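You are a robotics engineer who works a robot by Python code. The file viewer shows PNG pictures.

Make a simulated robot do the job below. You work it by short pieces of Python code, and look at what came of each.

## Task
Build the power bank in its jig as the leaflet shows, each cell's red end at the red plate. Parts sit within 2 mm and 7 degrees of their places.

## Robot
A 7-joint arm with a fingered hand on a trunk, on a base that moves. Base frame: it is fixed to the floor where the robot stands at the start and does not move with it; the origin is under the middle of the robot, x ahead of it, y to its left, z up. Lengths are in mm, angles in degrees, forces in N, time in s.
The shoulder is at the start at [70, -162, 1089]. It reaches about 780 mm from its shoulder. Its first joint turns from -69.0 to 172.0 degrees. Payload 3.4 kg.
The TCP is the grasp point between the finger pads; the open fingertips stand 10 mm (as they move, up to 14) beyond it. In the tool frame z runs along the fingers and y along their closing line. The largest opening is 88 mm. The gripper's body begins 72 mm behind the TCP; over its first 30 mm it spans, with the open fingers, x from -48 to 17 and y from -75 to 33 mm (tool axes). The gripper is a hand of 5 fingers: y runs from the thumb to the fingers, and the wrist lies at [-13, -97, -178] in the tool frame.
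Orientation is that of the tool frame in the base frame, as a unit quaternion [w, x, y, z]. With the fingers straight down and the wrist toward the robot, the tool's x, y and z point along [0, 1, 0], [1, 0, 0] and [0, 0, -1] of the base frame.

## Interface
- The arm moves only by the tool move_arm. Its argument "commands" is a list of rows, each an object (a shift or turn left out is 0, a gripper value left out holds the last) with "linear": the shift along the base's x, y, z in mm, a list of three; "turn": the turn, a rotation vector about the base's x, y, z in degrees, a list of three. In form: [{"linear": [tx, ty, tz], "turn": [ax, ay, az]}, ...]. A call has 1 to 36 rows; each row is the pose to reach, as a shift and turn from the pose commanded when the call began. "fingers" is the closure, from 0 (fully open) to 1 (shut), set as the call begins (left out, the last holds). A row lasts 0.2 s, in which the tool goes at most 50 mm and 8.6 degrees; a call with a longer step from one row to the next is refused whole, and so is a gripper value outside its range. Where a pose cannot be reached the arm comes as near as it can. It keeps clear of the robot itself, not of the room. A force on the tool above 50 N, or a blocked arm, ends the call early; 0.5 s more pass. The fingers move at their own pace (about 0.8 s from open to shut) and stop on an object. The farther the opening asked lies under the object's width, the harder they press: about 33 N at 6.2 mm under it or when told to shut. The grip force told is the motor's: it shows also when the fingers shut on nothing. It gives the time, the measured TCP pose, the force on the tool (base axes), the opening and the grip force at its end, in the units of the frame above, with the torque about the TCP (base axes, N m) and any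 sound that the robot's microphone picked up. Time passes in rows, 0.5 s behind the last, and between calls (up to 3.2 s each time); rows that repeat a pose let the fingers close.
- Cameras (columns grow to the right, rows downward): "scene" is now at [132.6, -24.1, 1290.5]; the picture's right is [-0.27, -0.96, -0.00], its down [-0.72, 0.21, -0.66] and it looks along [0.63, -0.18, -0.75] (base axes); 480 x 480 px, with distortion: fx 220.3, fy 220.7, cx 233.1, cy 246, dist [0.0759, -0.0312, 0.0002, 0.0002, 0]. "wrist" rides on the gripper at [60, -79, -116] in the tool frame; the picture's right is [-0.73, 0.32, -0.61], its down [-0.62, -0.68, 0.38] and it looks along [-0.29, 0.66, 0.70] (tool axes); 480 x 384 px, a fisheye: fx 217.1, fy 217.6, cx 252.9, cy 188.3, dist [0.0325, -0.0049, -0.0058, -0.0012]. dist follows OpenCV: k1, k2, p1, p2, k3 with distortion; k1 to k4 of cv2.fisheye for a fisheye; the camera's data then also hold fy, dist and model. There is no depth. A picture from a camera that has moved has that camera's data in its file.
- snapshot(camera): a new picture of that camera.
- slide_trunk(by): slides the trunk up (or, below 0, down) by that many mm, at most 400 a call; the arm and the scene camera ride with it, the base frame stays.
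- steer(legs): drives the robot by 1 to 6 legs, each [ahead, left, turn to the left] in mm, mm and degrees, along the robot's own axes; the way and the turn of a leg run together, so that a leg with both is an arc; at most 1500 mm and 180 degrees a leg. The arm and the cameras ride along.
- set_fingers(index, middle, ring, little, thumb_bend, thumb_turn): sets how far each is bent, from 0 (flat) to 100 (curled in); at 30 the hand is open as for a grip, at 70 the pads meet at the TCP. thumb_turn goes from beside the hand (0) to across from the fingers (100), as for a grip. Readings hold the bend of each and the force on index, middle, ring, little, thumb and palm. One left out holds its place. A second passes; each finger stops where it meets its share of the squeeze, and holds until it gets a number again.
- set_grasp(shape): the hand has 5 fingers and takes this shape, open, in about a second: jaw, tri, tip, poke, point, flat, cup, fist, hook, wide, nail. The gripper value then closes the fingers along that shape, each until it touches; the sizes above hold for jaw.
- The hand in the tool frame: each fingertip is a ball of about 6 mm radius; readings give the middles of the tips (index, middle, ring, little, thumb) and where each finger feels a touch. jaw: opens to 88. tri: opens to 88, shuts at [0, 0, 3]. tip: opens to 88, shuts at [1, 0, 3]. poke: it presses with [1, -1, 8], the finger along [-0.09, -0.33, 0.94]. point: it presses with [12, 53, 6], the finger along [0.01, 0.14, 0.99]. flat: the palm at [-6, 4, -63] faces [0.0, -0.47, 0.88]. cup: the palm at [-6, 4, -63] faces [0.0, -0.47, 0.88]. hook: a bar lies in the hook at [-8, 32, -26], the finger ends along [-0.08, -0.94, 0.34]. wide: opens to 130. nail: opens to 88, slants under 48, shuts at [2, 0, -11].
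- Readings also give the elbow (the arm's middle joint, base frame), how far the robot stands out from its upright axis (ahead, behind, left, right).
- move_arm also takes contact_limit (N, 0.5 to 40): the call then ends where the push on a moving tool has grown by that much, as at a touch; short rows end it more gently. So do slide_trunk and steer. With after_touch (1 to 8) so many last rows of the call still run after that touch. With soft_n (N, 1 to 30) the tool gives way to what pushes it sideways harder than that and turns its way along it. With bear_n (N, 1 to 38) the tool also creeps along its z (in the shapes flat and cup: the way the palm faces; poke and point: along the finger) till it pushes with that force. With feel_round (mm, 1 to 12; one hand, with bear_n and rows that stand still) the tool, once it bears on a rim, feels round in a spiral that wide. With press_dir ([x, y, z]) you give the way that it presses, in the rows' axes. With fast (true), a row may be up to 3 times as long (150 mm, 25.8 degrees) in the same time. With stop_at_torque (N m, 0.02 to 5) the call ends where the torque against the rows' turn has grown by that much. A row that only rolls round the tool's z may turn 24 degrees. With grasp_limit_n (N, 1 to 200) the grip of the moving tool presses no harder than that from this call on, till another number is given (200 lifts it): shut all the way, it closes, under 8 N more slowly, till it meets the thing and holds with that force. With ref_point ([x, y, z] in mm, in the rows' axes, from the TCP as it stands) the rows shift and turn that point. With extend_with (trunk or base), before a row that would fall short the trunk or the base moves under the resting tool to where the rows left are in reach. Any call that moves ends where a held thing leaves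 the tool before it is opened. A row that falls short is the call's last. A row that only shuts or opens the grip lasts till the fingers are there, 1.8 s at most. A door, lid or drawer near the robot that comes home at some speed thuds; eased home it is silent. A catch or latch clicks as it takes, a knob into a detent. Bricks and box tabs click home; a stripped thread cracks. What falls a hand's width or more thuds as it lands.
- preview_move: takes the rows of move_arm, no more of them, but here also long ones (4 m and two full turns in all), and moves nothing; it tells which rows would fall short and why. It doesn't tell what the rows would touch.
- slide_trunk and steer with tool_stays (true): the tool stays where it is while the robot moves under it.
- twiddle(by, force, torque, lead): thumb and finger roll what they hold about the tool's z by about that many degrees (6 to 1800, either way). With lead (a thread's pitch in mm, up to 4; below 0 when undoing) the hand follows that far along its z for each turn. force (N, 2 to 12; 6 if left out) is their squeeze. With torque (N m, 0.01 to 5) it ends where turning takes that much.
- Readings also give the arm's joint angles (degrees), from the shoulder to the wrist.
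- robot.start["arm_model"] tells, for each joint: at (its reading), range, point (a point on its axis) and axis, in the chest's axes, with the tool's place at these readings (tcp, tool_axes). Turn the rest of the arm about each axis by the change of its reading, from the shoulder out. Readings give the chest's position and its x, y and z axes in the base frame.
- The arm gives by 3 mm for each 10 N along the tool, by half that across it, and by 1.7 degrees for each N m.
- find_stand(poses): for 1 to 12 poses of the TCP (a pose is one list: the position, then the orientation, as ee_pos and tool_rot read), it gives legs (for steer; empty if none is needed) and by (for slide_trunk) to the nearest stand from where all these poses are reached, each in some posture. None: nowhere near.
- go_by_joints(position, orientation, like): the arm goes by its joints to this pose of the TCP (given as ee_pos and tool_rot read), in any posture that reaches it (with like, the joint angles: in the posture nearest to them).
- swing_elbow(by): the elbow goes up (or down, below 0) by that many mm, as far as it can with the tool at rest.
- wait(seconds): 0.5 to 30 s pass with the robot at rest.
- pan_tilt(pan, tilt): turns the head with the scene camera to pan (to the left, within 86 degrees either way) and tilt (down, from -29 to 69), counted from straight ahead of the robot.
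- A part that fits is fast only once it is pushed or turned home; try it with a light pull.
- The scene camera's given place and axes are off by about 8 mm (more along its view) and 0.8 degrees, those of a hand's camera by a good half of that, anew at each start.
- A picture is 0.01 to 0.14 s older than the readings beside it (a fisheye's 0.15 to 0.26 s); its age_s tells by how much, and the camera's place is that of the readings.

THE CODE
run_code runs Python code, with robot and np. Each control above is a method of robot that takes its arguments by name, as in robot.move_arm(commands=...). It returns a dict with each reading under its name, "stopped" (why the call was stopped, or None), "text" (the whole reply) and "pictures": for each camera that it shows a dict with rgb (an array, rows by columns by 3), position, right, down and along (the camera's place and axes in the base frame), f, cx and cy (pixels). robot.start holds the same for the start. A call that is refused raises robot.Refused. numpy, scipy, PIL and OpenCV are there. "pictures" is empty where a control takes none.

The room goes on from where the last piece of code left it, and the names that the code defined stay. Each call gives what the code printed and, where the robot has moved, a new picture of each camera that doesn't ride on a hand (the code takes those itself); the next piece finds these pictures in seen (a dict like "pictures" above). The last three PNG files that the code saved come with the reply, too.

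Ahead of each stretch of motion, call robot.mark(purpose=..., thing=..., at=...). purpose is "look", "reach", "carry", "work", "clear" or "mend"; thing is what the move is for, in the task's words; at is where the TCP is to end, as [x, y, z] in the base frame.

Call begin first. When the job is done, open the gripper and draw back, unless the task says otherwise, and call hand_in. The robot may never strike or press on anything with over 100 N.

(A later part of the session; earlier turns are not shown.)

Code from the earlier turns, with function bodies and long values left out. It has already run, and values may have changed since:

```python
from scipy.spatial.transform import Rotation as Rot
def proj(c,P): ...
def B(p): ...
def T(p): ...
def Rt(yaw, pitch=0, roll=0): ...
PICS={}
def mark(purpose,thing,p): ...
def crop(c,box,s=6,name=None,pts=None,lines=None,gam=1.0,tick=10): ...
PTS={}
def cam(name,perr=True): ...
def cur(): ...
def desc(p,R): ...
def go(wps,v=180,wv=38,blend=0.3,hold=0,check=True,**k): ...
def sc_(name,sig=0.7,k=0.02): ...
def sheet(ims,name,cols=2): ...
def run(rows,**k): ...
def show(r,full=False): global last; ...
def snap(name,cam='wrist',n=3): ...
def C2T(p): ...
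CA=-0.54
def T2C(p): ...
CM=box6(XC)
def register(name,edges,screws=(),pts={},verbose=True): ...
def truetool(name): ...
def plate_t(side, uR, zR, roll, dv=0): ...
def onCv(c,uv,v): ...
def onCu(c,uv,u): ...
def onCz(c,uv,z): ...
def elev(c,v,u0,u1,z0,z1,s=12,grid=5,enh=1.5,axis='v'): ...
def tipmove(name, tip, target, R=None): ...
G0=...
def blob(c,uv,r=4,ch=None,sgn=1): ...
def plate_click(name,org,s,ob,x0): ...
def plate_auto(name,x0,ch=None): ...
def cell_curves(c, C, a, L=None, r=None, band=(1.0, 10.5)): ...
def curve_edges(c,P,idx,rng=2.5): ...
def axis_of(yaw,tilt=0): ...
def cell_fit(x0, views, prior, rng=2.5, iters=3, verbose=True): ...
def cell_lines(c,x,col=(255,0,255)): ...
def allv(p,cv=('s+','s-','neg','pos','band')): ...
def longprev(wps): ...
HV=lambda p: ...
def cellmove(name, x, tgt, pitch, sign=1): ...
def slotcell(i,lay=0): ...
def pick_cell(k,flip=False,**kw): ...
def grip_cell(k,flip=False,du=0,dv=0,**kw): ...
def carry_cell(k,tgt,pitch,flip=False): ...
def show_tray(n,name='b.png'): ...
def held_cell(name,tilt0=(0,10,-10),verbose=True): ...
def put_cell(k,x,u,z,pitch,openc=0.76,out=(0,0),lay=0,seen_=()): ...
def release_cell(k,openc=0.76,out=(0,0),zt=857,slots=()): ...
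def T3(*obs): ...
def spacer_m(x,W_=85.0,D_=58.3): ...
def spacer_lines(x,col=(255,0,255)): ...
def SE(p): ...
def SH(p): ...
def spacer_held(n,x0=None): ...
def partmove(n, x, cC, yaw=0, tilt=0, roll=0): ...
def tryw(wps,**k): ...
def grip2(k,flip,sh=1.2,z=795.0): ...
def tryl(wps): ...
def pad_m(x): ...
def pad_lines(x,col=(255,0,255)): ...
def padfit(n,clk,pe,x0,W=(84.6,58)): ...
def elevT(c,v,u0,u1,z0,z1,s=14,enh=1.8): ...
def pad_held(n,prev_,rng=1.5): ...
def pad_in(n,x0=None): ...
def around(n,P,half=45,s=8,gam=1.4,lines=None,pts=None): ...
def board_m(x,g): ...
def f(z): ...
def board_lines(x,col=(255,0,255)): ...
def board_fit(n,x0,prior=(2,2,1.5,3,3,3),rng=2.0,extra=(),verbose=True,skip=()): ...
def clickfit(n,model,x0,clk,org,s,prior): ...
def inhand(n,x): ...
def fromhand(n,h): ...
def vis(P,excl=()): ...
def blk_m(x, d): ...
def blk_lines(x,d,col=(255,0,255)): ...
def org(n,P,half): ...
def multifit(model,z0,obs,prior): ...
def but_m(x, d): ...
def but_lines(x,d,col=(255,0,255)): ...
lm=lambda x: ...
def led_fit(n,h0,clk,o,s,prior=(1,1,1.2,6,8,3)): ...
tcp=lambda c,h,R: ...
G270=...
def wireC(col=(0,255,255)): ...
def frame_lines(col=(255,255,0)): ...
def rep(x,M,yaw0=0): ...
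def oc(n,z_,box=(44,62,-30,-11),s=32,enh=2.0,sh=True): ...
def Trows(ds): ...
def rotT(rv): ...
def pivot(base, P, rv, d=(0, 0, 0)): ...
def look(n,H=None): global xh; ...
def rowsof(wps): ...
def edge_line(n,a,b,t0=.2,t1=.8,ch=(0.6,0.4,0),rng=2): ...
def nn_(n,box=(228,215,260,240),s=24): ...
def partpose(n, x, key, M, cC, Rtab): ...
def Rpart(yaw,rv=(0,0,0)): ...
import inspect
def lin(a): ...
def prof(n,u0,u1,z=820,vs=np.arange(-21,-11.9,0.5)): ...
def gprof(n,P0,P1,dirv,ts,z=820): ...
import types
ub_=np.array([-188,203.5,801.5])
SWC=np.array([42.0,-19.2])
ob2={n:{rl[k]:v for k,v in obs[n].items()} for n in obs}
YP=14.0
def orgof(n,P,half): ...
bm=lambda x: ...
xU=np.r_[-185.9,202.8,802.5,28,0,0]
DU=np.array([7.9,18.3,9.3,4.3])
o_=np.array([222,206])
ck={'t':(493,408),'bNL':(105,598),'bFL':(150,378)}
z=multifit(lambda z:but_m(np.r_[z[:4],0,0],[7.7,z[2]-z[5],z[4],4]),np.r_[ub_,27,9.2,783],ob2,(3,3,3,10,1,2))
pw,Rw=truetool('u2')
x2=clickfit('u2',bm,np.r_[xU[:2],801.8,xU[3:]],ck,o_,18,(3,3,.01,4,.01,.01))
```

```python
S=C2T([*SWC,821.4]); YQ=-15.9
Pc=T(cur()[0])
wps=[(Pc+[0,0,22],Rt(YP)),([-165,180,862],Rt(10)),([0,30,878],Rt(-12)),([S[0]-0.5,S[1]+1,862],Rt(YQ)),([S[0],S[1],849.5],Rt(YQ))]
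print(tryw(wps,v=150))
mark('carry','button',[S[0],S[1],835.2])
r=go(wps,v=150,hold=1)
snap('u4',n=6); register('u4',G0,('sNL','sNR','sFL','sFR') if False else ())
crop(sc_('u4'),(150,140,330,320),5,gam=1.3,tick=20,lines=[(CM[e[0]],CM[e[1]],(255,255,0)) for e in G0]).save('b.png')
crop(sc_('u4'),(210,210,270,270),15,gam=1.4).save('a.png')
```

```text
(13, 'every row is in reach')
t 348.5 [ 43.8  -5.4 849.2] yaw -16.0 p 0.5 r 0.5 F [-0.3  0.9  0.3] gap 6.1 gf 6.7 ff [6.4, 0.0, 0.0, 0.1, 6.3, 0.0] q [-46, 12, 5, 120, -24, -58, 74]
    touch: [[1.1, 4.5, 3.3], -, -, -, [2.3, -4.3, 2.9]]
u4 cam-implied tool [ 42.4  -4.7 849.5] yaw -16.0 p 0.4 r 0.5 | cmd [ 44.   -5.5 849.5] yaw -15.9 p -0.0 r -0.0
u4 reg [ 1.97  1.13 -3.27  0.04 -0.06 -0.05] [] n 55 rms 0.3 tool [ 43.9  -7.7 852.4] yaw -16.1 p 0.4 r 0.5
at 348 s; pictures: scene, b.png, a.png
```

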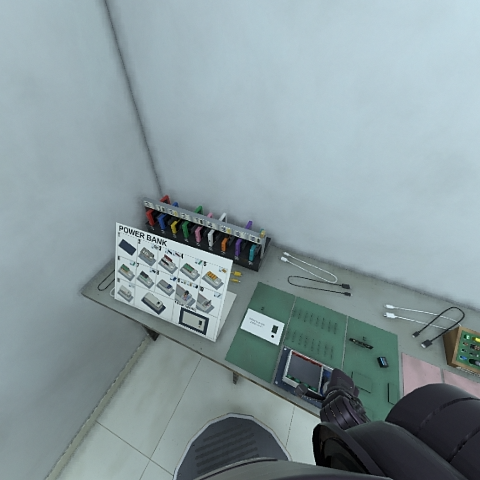

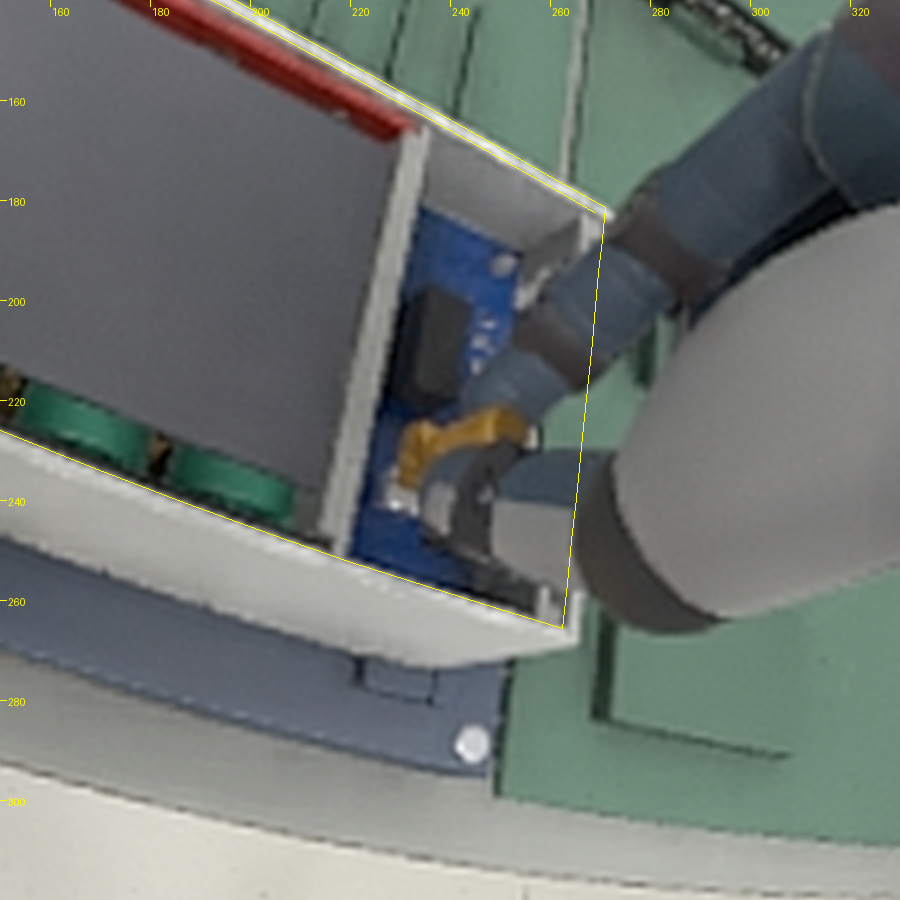

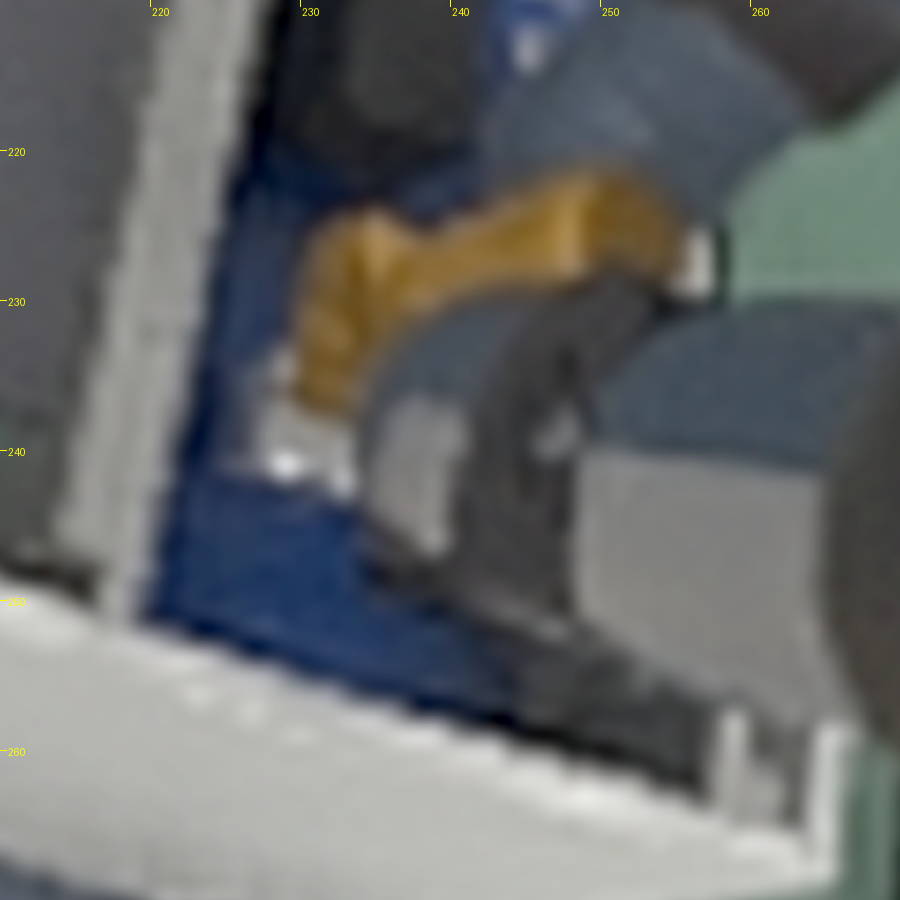

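```python
print(list(CM)); print([k for k in PTS if k.startswith('s')]); print(G270)
GN=[('tNL','tFL'),('tFL','tFR',{'n':16}),('iFL','iFR',{'t0':0.72,'t1':0.92,'n':4}),('iNL','iNR',{'n':16,'t1':0.9})]
register('u4',GN,('sNR','sNL','sFL'))
crop(sc_('u4'),(20,40,320,320),5,gam=1.2,tick=20,lines=[(CM[e[0]],CM[e[1]],(255,255,0)) for e in GN]+wireC() if False else [(CM[e[0]],CM[e[1]],(255,0,255)) for e in GN]).save('b.png')
```

```text
['bNL', 'tNL', 'bNR', 'tNR', 'bFR', 'tFR', 'bFL', 'tFL', 'iNL', 'iNR', 'iFR', 'iFL', 'dLN', 'dLF', 'dRN', 'dRF']
['sFL', 'sFR', 'sNL', 'sNR']
[('tFL', 'tFR', {'t0': 0.1, 't1': 0.97, 'n': 16}), ('iNL', 'iNR', {'t0': 0.72, 't1': 0.8, 'n': 4}), ('tNL', 'tNR', {'t0': 0.1, 't1': 0.62, 'n': 10}), ('tFR', 'tNR', {'t0': 0.02, 't1': 0.11, 'n': 4}), ('tNL', 'tFL', {'n': 10}), ('dLN', 'dLF', {'n': 10})]
u4 reg [-0.05 -0.73  0.48  0.1   0.03  0.03] ['sNR', 'sNL'] n 48 rms 0.29 tool [ 43.1  -4.5 849.2] yaw -16.1 p 0.6 r 0.4
at 348 s; pictures: b.png
```

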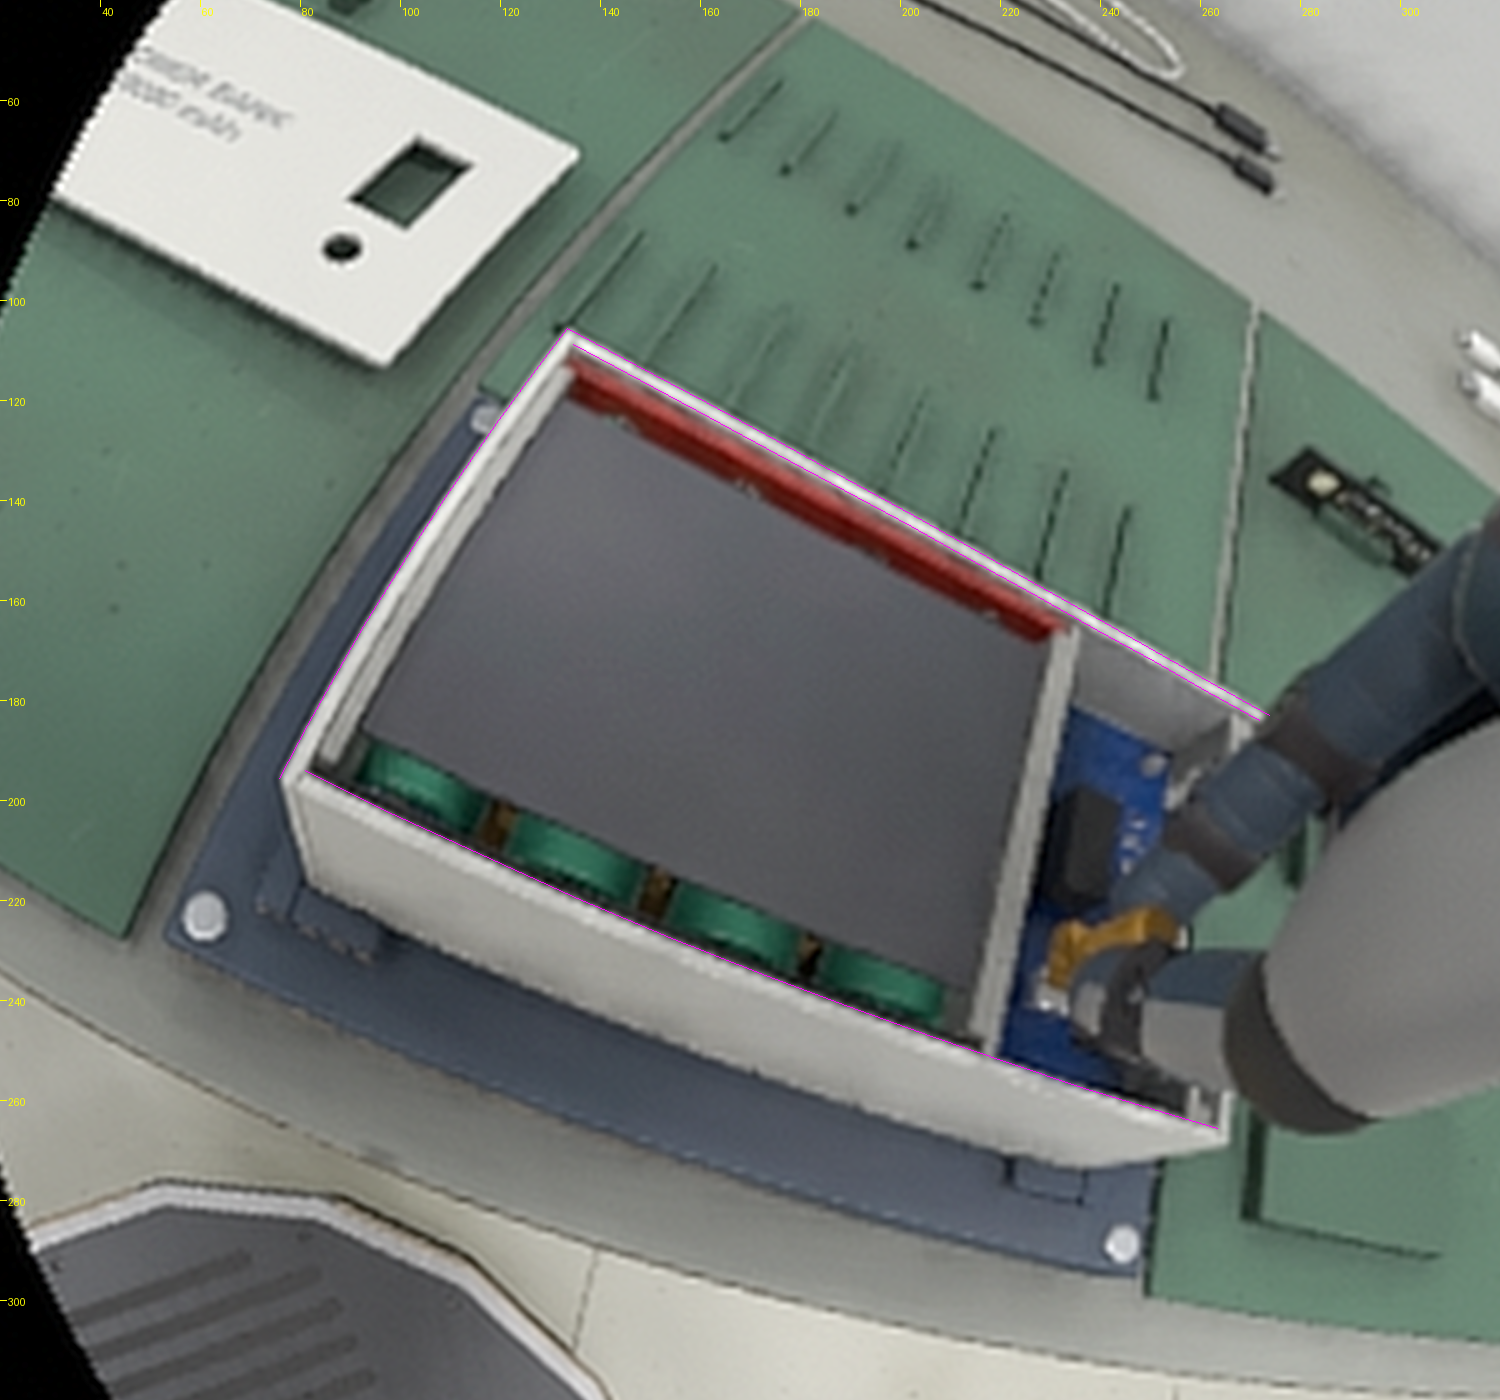

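```python
x3=clickfit('u3',bm,np.r_[x2[:2],802.1,x2[3:]],{'t':(548,398),'bNL':(142,590),'bFL':(185,372)},(222,206),18,(3,3,.01,4,3,3))
HU=inhand('u3',x3); print(HU[0].round(2),HU[1].round(2))
xs=np.r_[S,CA,0,0]; DS=np.array([6.5,6.5,3.6])
xu=fromhand('u4',HU); rep(xu,bm(xu))
def ulook(n,xu,box=(218,214,262,252),s=21):
    sheet([crop(sc_(n),box,s,gam=1.4,tick=5),crop(sc_(n),box,s,gam=1.4,tick=5,lines=but_lines(xu,DU)+[(a,b,(0,255,255)) for a,b,_ in blk_lines(xs,DS)])],'a.png',2)
ulook('u4',xu)
```

```text
clickfit [-185.89  202.47  802.1    29.36    2.26   -1.6 ] max res px 0.35
[-0.19  0.28 -0.47] [[-0.96  0.26 -0.02]
 [ 0.26  0.96  0.03]
 [ 0.03  0.03 -1.  ]]
top [ 41.42 -17.97 849.62] bottom [ 40.66 -18.58 831.35] ang [-0.3  2.4 -1.9]
at 348 s; pictures: a.png
```

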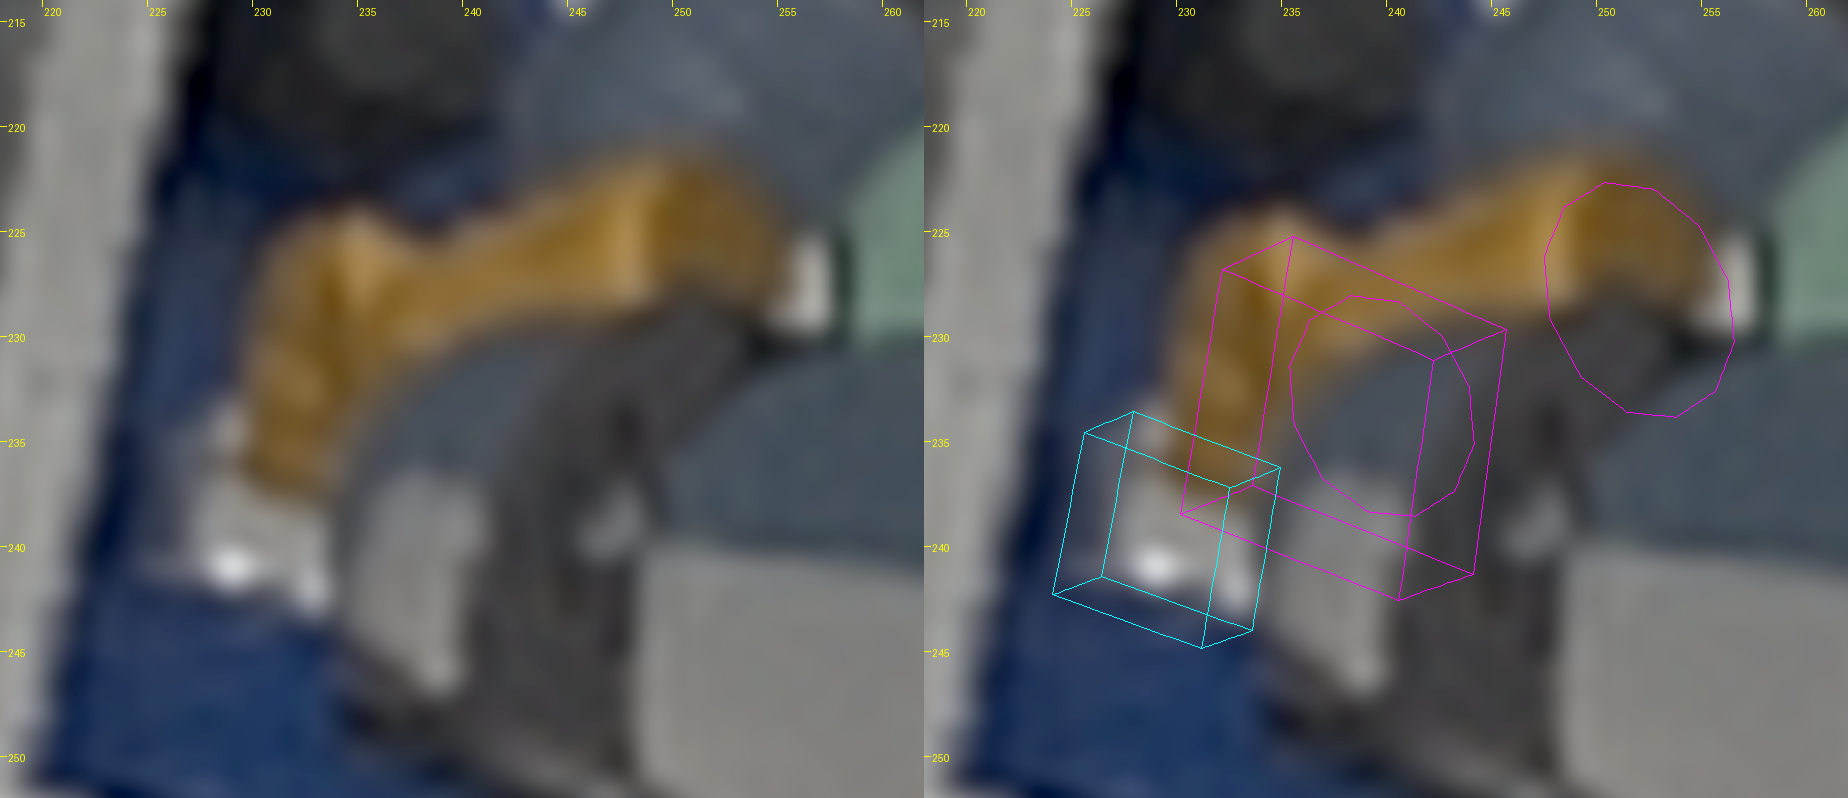

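```python
xu=clickfit('u4',bm,xu,{'bNL':(232,490),'bFL':(272,243),'FL':(352,208),'t':(694,277)},(218,214),21,(2,2,.3,3,3,3)); rep(xu,bm(xu))
HU=inhand('u4',xu); print(HU[0].round(2)); pw,Rw=truetool('u4'); print('bottom in tool',(Rw.T@(B(bm(xu)['b'])-pw)).round(2))
ulook('u4',xu)
```

```text
clickfit [ 42.48  -3.8  849.62  -0.92   2.94  -1.58] max res px 0.23
top [ 40.49 -17.51 849.62] bottom [ 39.55 -18.01 831.35] ang [-0.4  2.9 -1.6]
[ 0.83  0.48 -0.46]
bottom in tool [ 1.46 -0.08 17.82]
at 348 s; pictures: a.png
```

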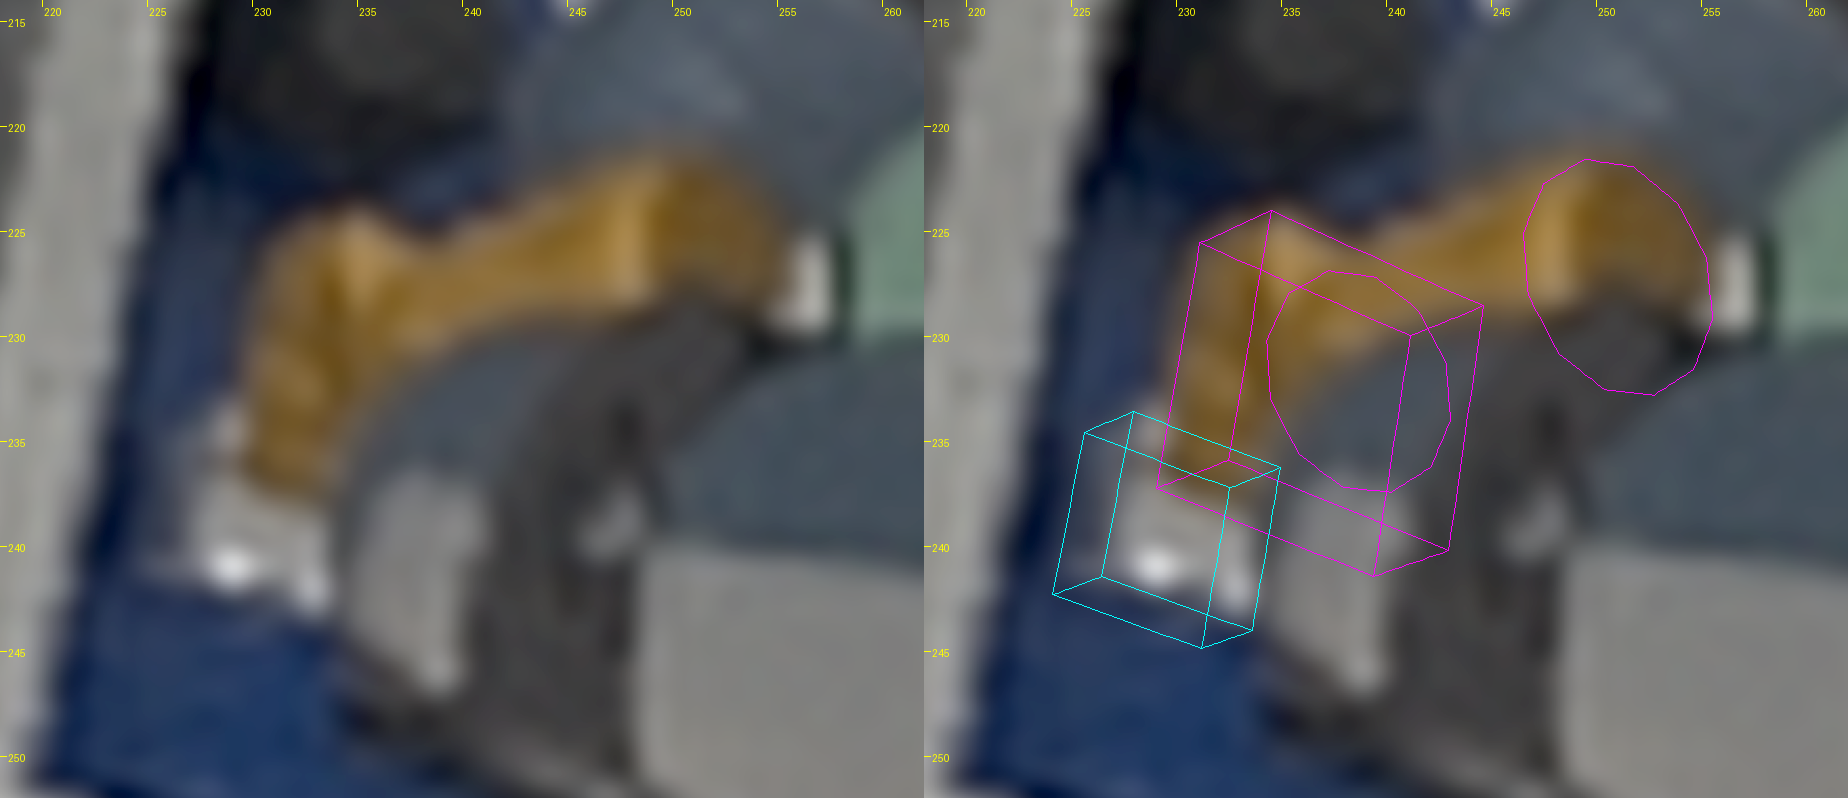

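```python
Rk=Rot.from_euler('ZYX',[CA,1.7,-1.0],degrees=True).as_matrix()
p1,R1=partpose('u4',xu,'b',bm(xu),[42.1,-19.1,823.4],Rk); print(p1,desc(B(p1),R1))
r=go([(p1+[0,0,3],R1),(p1,R1)],v=25,hold=1)
def ushot(n):
    global xu
    snap(n,n=6); register(n,GN,('sNR','sNL')); xu=fromhand(n,HU); rep(xu,bm(xu)); ulook(n,xu)
ushot('u5')
```

```text
[ 46.12129261  -6.7732869  841.58361389] [ 46.1  -6.8 841.6] yaw -15.5 p -0.9 r -1.0
t 349.5 [ 46.6  -6.7 842. ] yaw -15.4 p -0.6 r -0.7 F [-0.9 -1.1  0. ] gap 5.7 gf 3.9 ff [2.5, 0.1, 0.1, 0.0, 2.6, 0.0] q [-46, 12, 4, 118, -27, -57, 76]
    touch: [[0.1, 3.8, 2.5], -, -, -, [1.3, -3.8, 1.9]]
u5 cam-implied tool [ 45.3  -6.2 842.4] yaw -15.6 p -0.6 r -0.7 | cmd [ 46.1  -6.8 841.6] yaw -15.5 p -0.9 r -1.1
u5 reg [ 0.28 -1.75 -0.76  0.17  0.12 -0.05] ['sNR', 'sNL'] n 48 rms 0.42 tool [ 45.   -5.9 843.2] yaw -15.6 p -0.4 r -0.6
top [ 42.38 -18.91 843.64] bottom [ 41.84 -19.21 825.35] ang [ 0.1  1.7 -0.9]
at 350 s; pictures: scene, a.png
```

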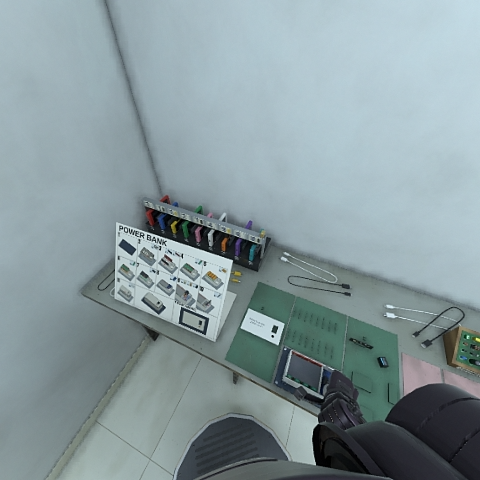

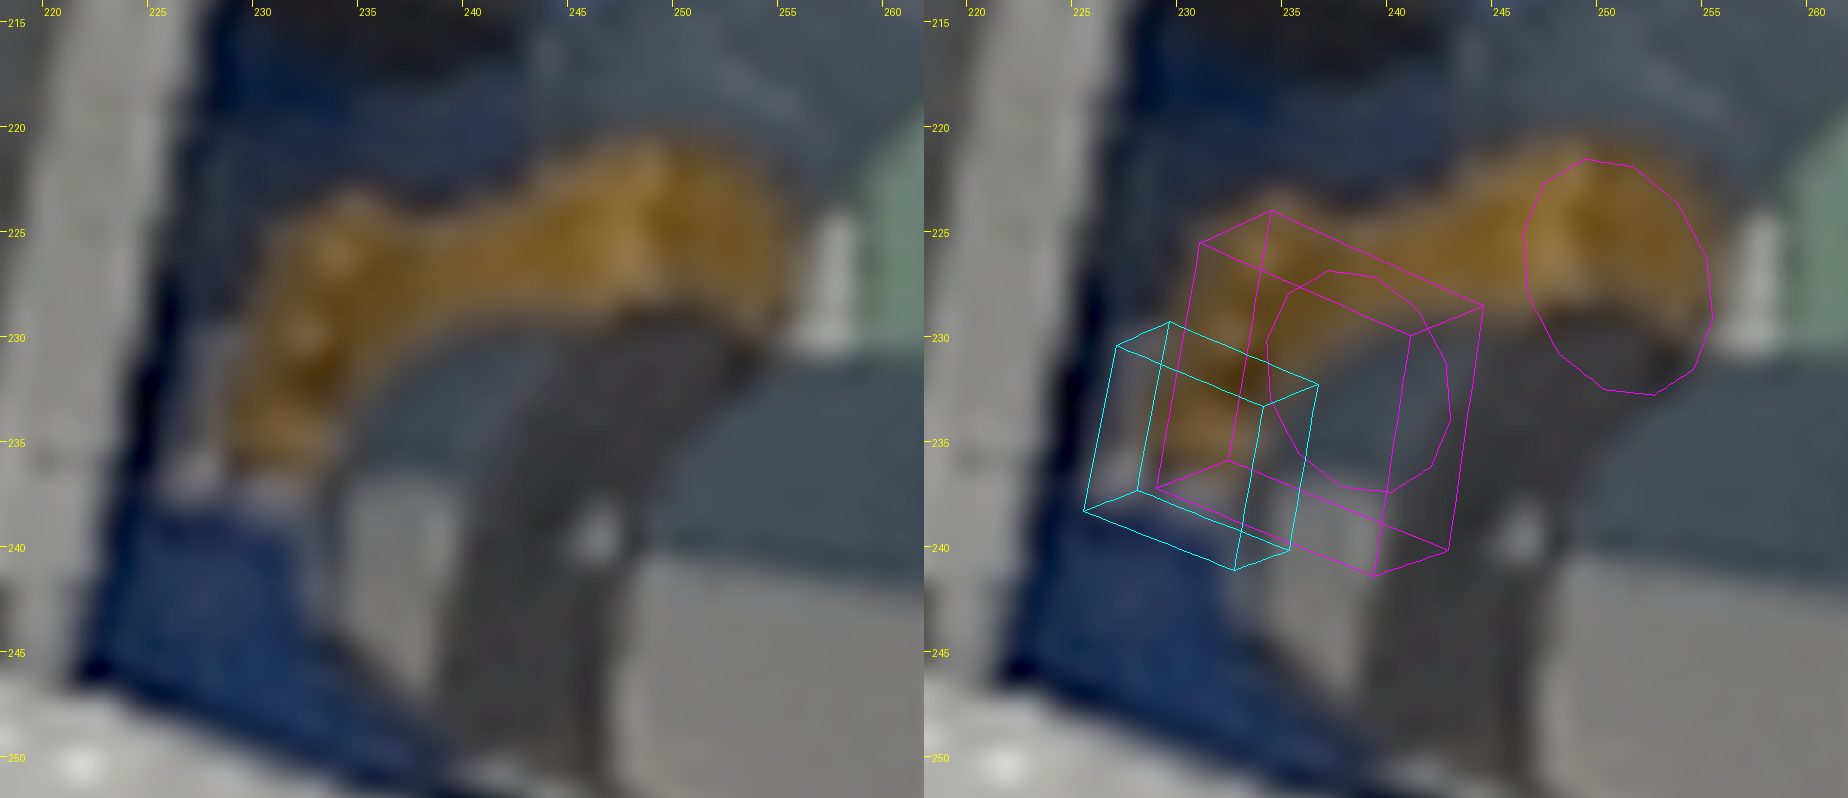

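```python
r=robot.wait(seconds=0.5); show(r); print(last['fingertips'])
snap('u6',n=6); register('u6',GN,('sNR','sNL')); register('u6',GN,('sNR',)); register('u6',GN,('sNR','sNL'))
xu=clickfit('u6',bm,fromhand('u6',HU),{'bNL':(218,472),'bFL':(265,232),'FL':(348,192),'t':(690,262)},(218,214),21,(2,2,.3,3,3,3)); rep(xu,bm(xu))
ulook('u6',xu)
crop(sc_('u6'),(20,40,320,320),5,gam=1.2,tick=20,lines=[(CM[e[0]],CM[e[1]],(255,0,255)) for e in GN],pts=None).save('b.png')
```

```text
t 350.0 [ 46.3  -6.7 842.1] yaw -15.4 p -0.6 r -0.7 F [-0.4 -0.1  0.2] gap 4.5 gf 4.3 ff [3.1, 0.1, 0.1, 0.0, 3.1, 0.0] q [-46, 12, 4, 118, -27, -57, 76]
    mean force: [0.16, -0.1, 0.26]
    touch: [[1.3, 3.9, 3.2], -, -, -, [0.5, -3.6, 3.3]]
[[0.0, 8.3, 3.0], [-7.1, -3.3, -46.3], [-20.9, -4.5, -51.9], [-30.4, -5.7, -56.9], [0.7, -8.6, 2.8]]
u6 cam-implied tool [ 45.1  -6.2 842.4] yaw -15.6 p -0.5 r -0.6 | cmd [ 46.1  -6.8 841.6] yaw -15.5 p -0.9 r -1.1
u6 reg [-0.02 -0.84  0.69  0.12  0.04 -0.01] ['sNR', 'sNL'] n 47 rms 0.31 tool [ 45.8  -5.7 841.9] yaw -15.5 p -0.4 r -0.7
u6 reg [-0.11 -0.89  0.7   0.14  0.02 -0.05] ['sNR'] n 47 rms 0.25 tool [ 45.7  -5.7 841.9] yaw -15.6 p -0.5 r -0.7
u6 reg [-0.02 -0.84  0.69  0.12  0.04 -0.01] ['sNR', 'sNL'] n 47 rms 0.31 tool [ 45.8  -5.7 841.9] yaw -15.5 p -0.4 r -0.7
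clickfit [ 44.82  -4.63 842.34  -1.37   2.3   -1.21] max res px 0.34
top [ 42.85 -18.33 842.34] bottom [ 42.11 -18.7  824.06] ang [-0.8  2.3 -1.2]
at 350 s; pictures: scene, a.png, b.png
```

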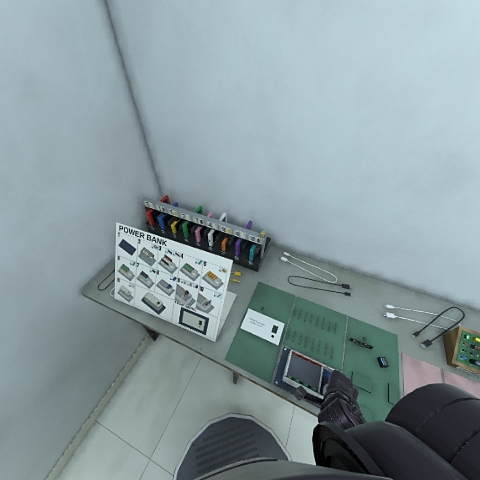

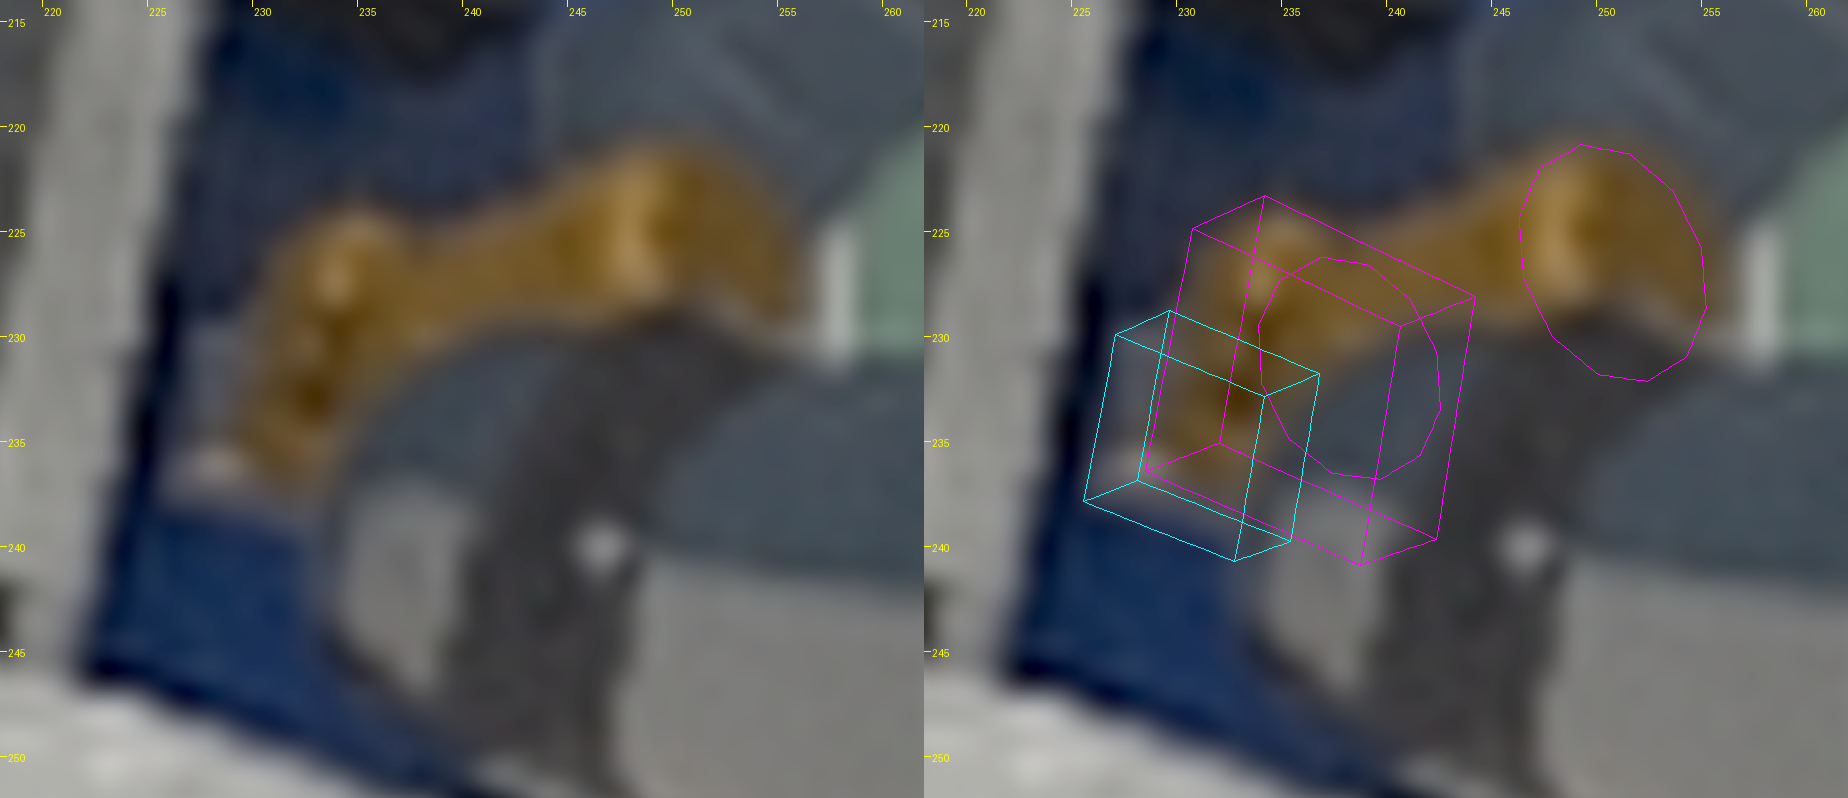

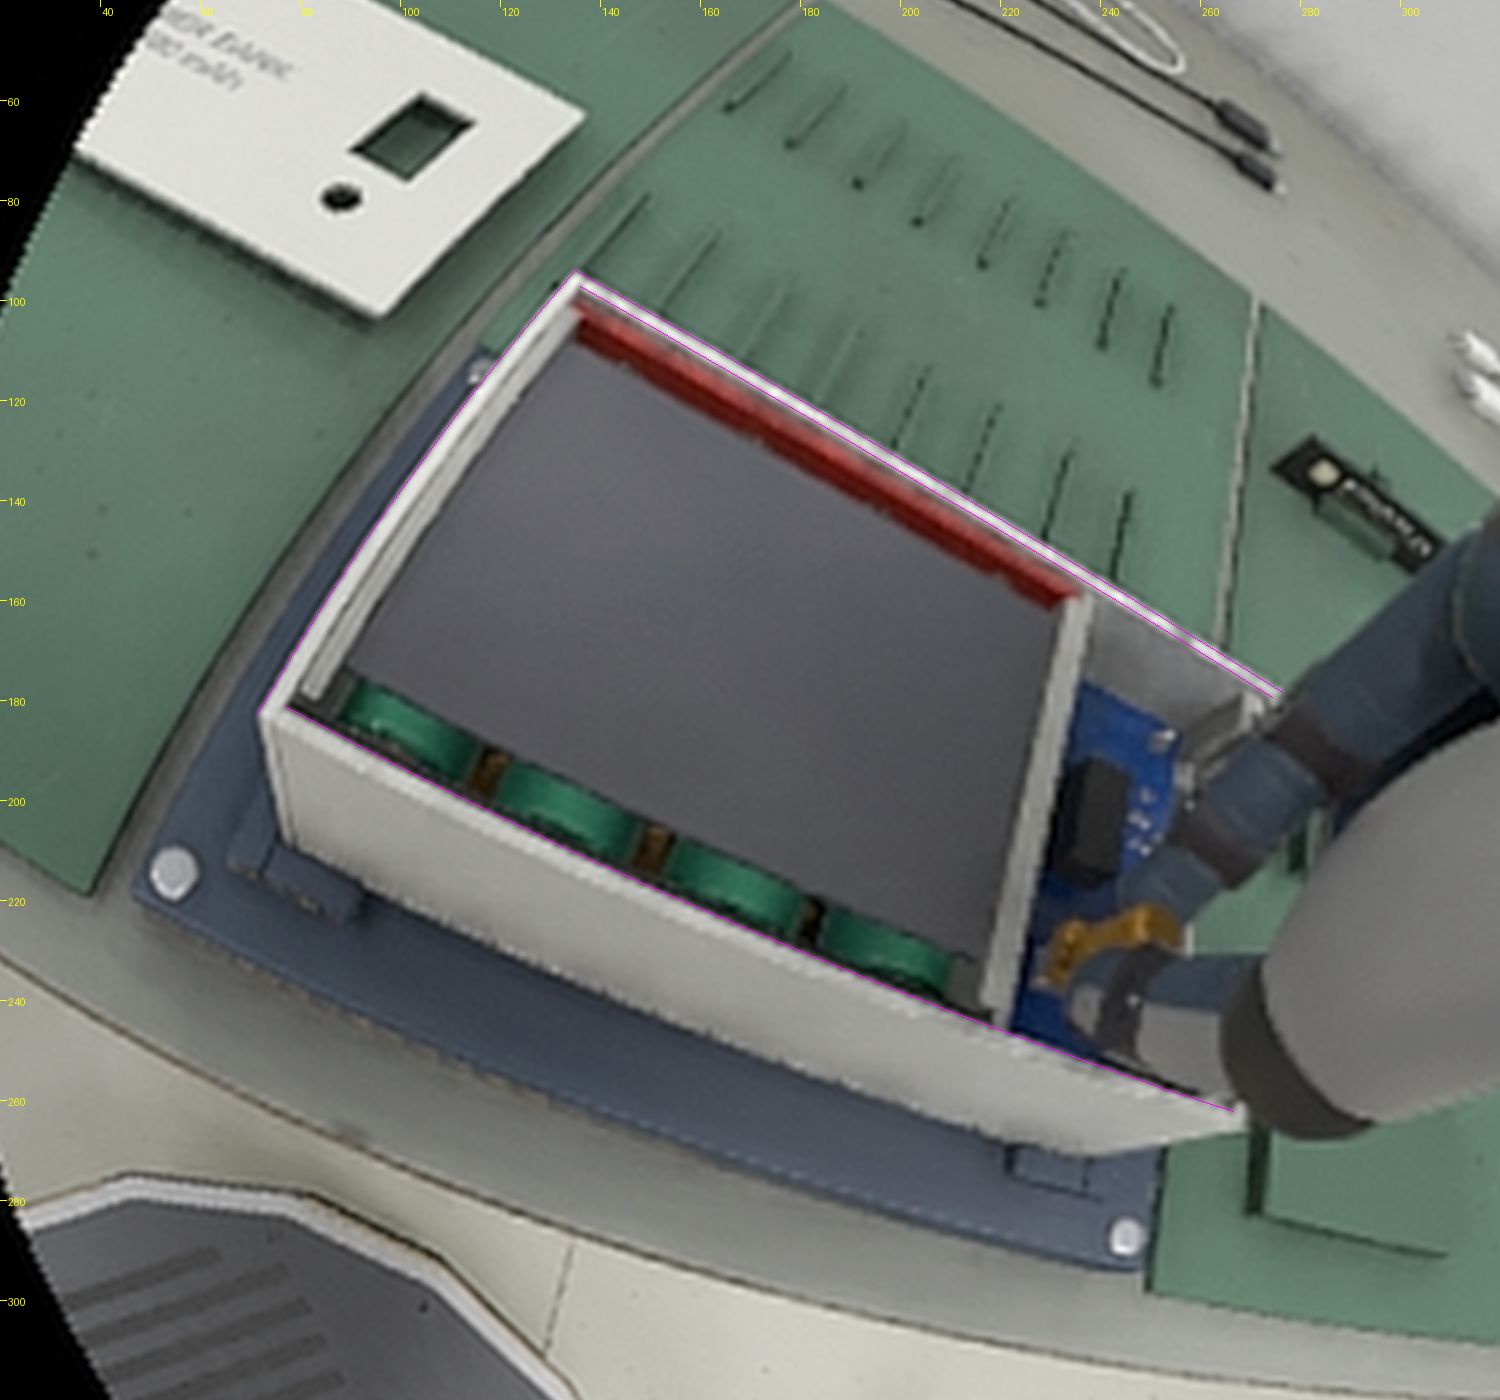

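```python
xu=clickfit('u6',bm,xu,{'bNL':(226,476),'bFL':(276,243),'FL':(358,203),'t':(704,270)},(218,214),21,(2,2,.3,3,3,3)); rep(xu,bm(xu)); HU=inhand('u6',xu)
mark('work','button',[S[0],S[1],835.2])
d=np.array([-0.6,-0.5,0])
r=run(Trows([d+[0,0,-0.8]]+[d+[0,0,-z_] for z_ in (1.6,2.4,3.2,4,4.8,5.6,6.4,7.2,8)]),contact_limit=1.5)
ushot('u7')
```

```text
clickfit [ 45.36  -4.71 842.35  -2.58   2.78  -1.92] max res px 0.27
top [ 43.39 -18.41 842.35] bottom [ 42.48 -18.99 824.08] ang [-2.   2.8 -1.9]
t 351.6 [ 45.3  -5.9 839.5] yaw -15.4 p -0.6 r -0.7 F [0.5 0.9 1. ] gap 5.3 gf 5.6 ff [5.4, 0.0, 0.0, 0.0, 5.1, 0.0] q [-46, 12, 4, 117, -27, -57, 76]
    touch: [[1.2, 3.8, 3.0], -, -, -, [-0.2, -3.8, 1.9]]
    stopped in row 6: the force on the tool changed by as much as was asked; the commanded pose now lies on the row's line, as far along as the tool got
    cmd [ 45.5  -7.3 839. ] yaw -15.5 p -0.9 r -1.1
u7 cam-implied tool [ 44.5  -6.5 839.2] yaw -15.6 p -0.6 r -0.6 | cmd [ 45.5  -7.3 839. ] yaw -15.5 p -0.9 r -1.1
u7 reg [ 0.04 -0.58  0.43  0.16  0.05  0.01] ['sNR', 'sNL'] n 48 rms 0.36 tool [ 45.1  -5.9 839.1] yaw -15.5 p -0.4 r -0.6
top [ 42.67 -18.66 839.59] bottom [ 41.75 -19.24 821.32] ang [-2.   2.8 -1.9]
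at 352 s; pictures: scene, a.png
```

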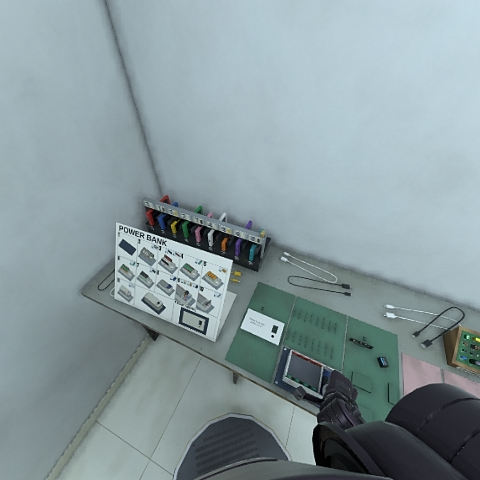

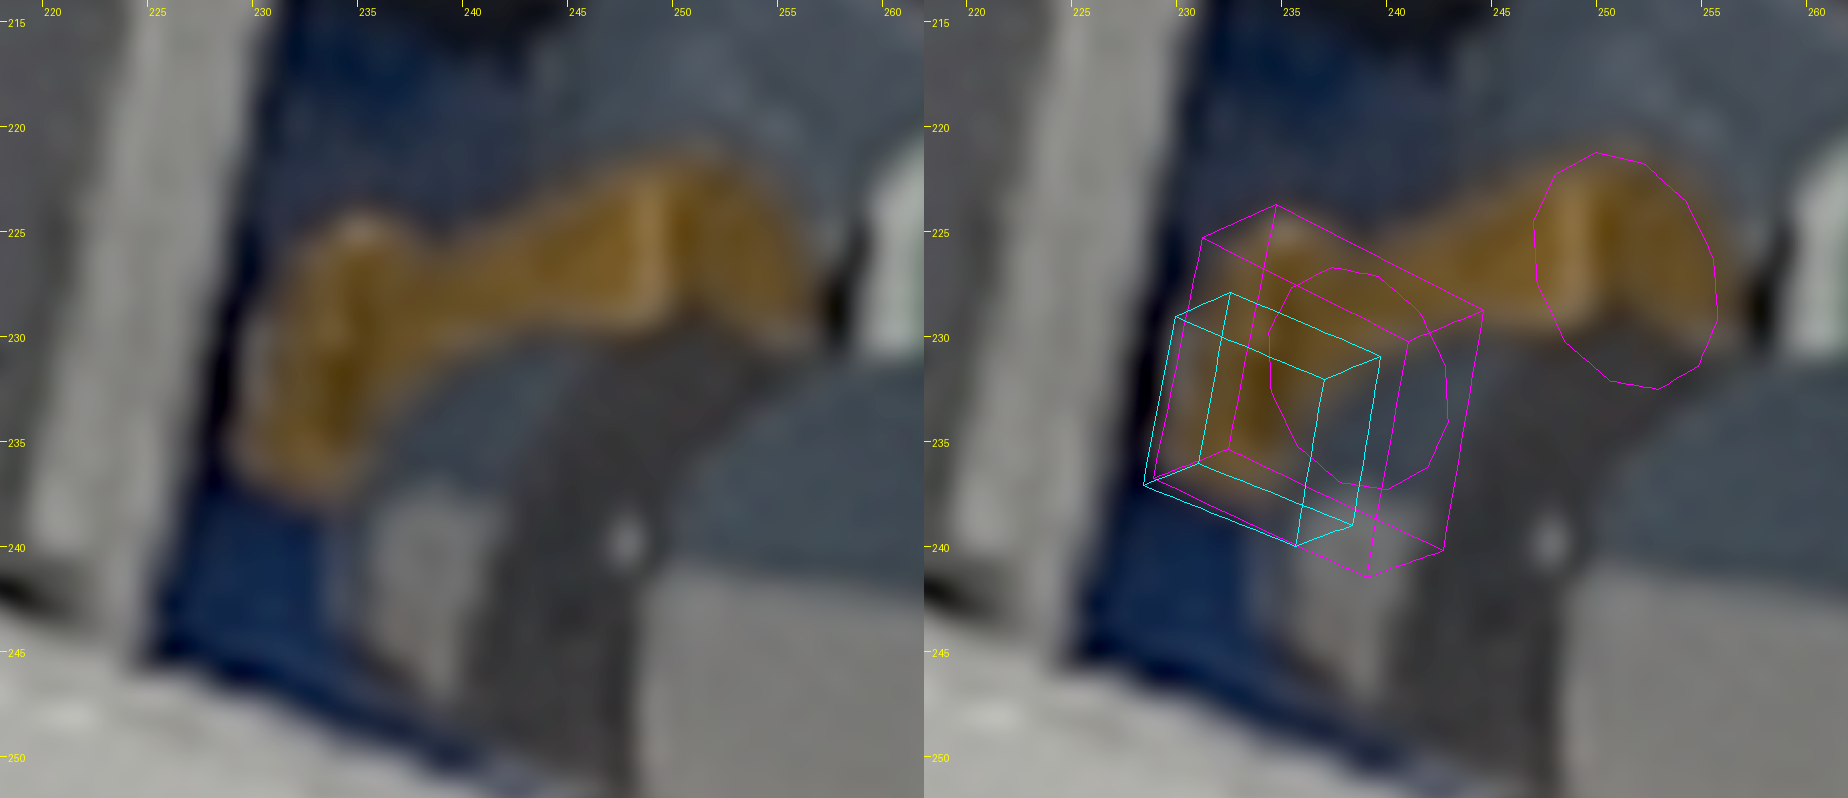

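```python
from scipy.ndimage import gaussian_filter
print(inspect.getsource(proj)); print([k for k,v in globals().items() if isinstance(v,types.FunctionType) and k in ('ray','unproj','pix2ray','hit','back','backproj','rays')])
def chroma(n,box,s=20,lines=None):
    c=dict(sc_(n)); raw=PICS[n]['raw']; g=np.clip((raw[...,0]-raw[...,2])*2+110,0,255); c['raw']=np.dstack([g]*3); c['rgb']=c['raw'].astype(np.uint8)
    return crop(c,box,s,gam=1.0,tick=5,lines=lines)
sheet([chroma(n,(222,216,246,246),20) for n in ('u3','u4','u6','u7')]+[crop(sc_(n),(222,216,246,246),20,gam=1.5,tick=5) for n in ('u3','u4','u6','u7')],'a.png',4)
```

```text
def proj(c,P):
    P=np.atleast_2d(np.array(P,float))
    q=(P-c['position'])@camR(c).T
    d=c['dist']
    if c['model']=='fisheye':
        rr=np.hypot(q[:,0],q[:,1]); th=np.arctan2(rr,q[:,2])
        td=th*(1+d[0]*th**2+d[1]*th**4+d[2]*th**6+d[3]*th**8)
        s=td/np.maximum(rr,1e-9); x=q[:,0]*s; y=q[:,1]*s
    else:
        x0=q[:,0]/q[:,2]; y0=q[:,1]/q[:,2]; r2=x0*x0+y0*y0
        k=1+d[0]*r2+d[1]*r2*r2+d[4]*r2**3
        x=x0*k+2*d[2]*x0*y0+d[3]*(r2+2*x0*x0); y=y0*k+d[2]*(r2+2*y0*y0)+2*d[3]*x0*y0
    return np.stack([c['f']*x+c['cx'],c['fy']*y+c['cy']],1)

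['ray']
at 352 s; pictures: a.png
```

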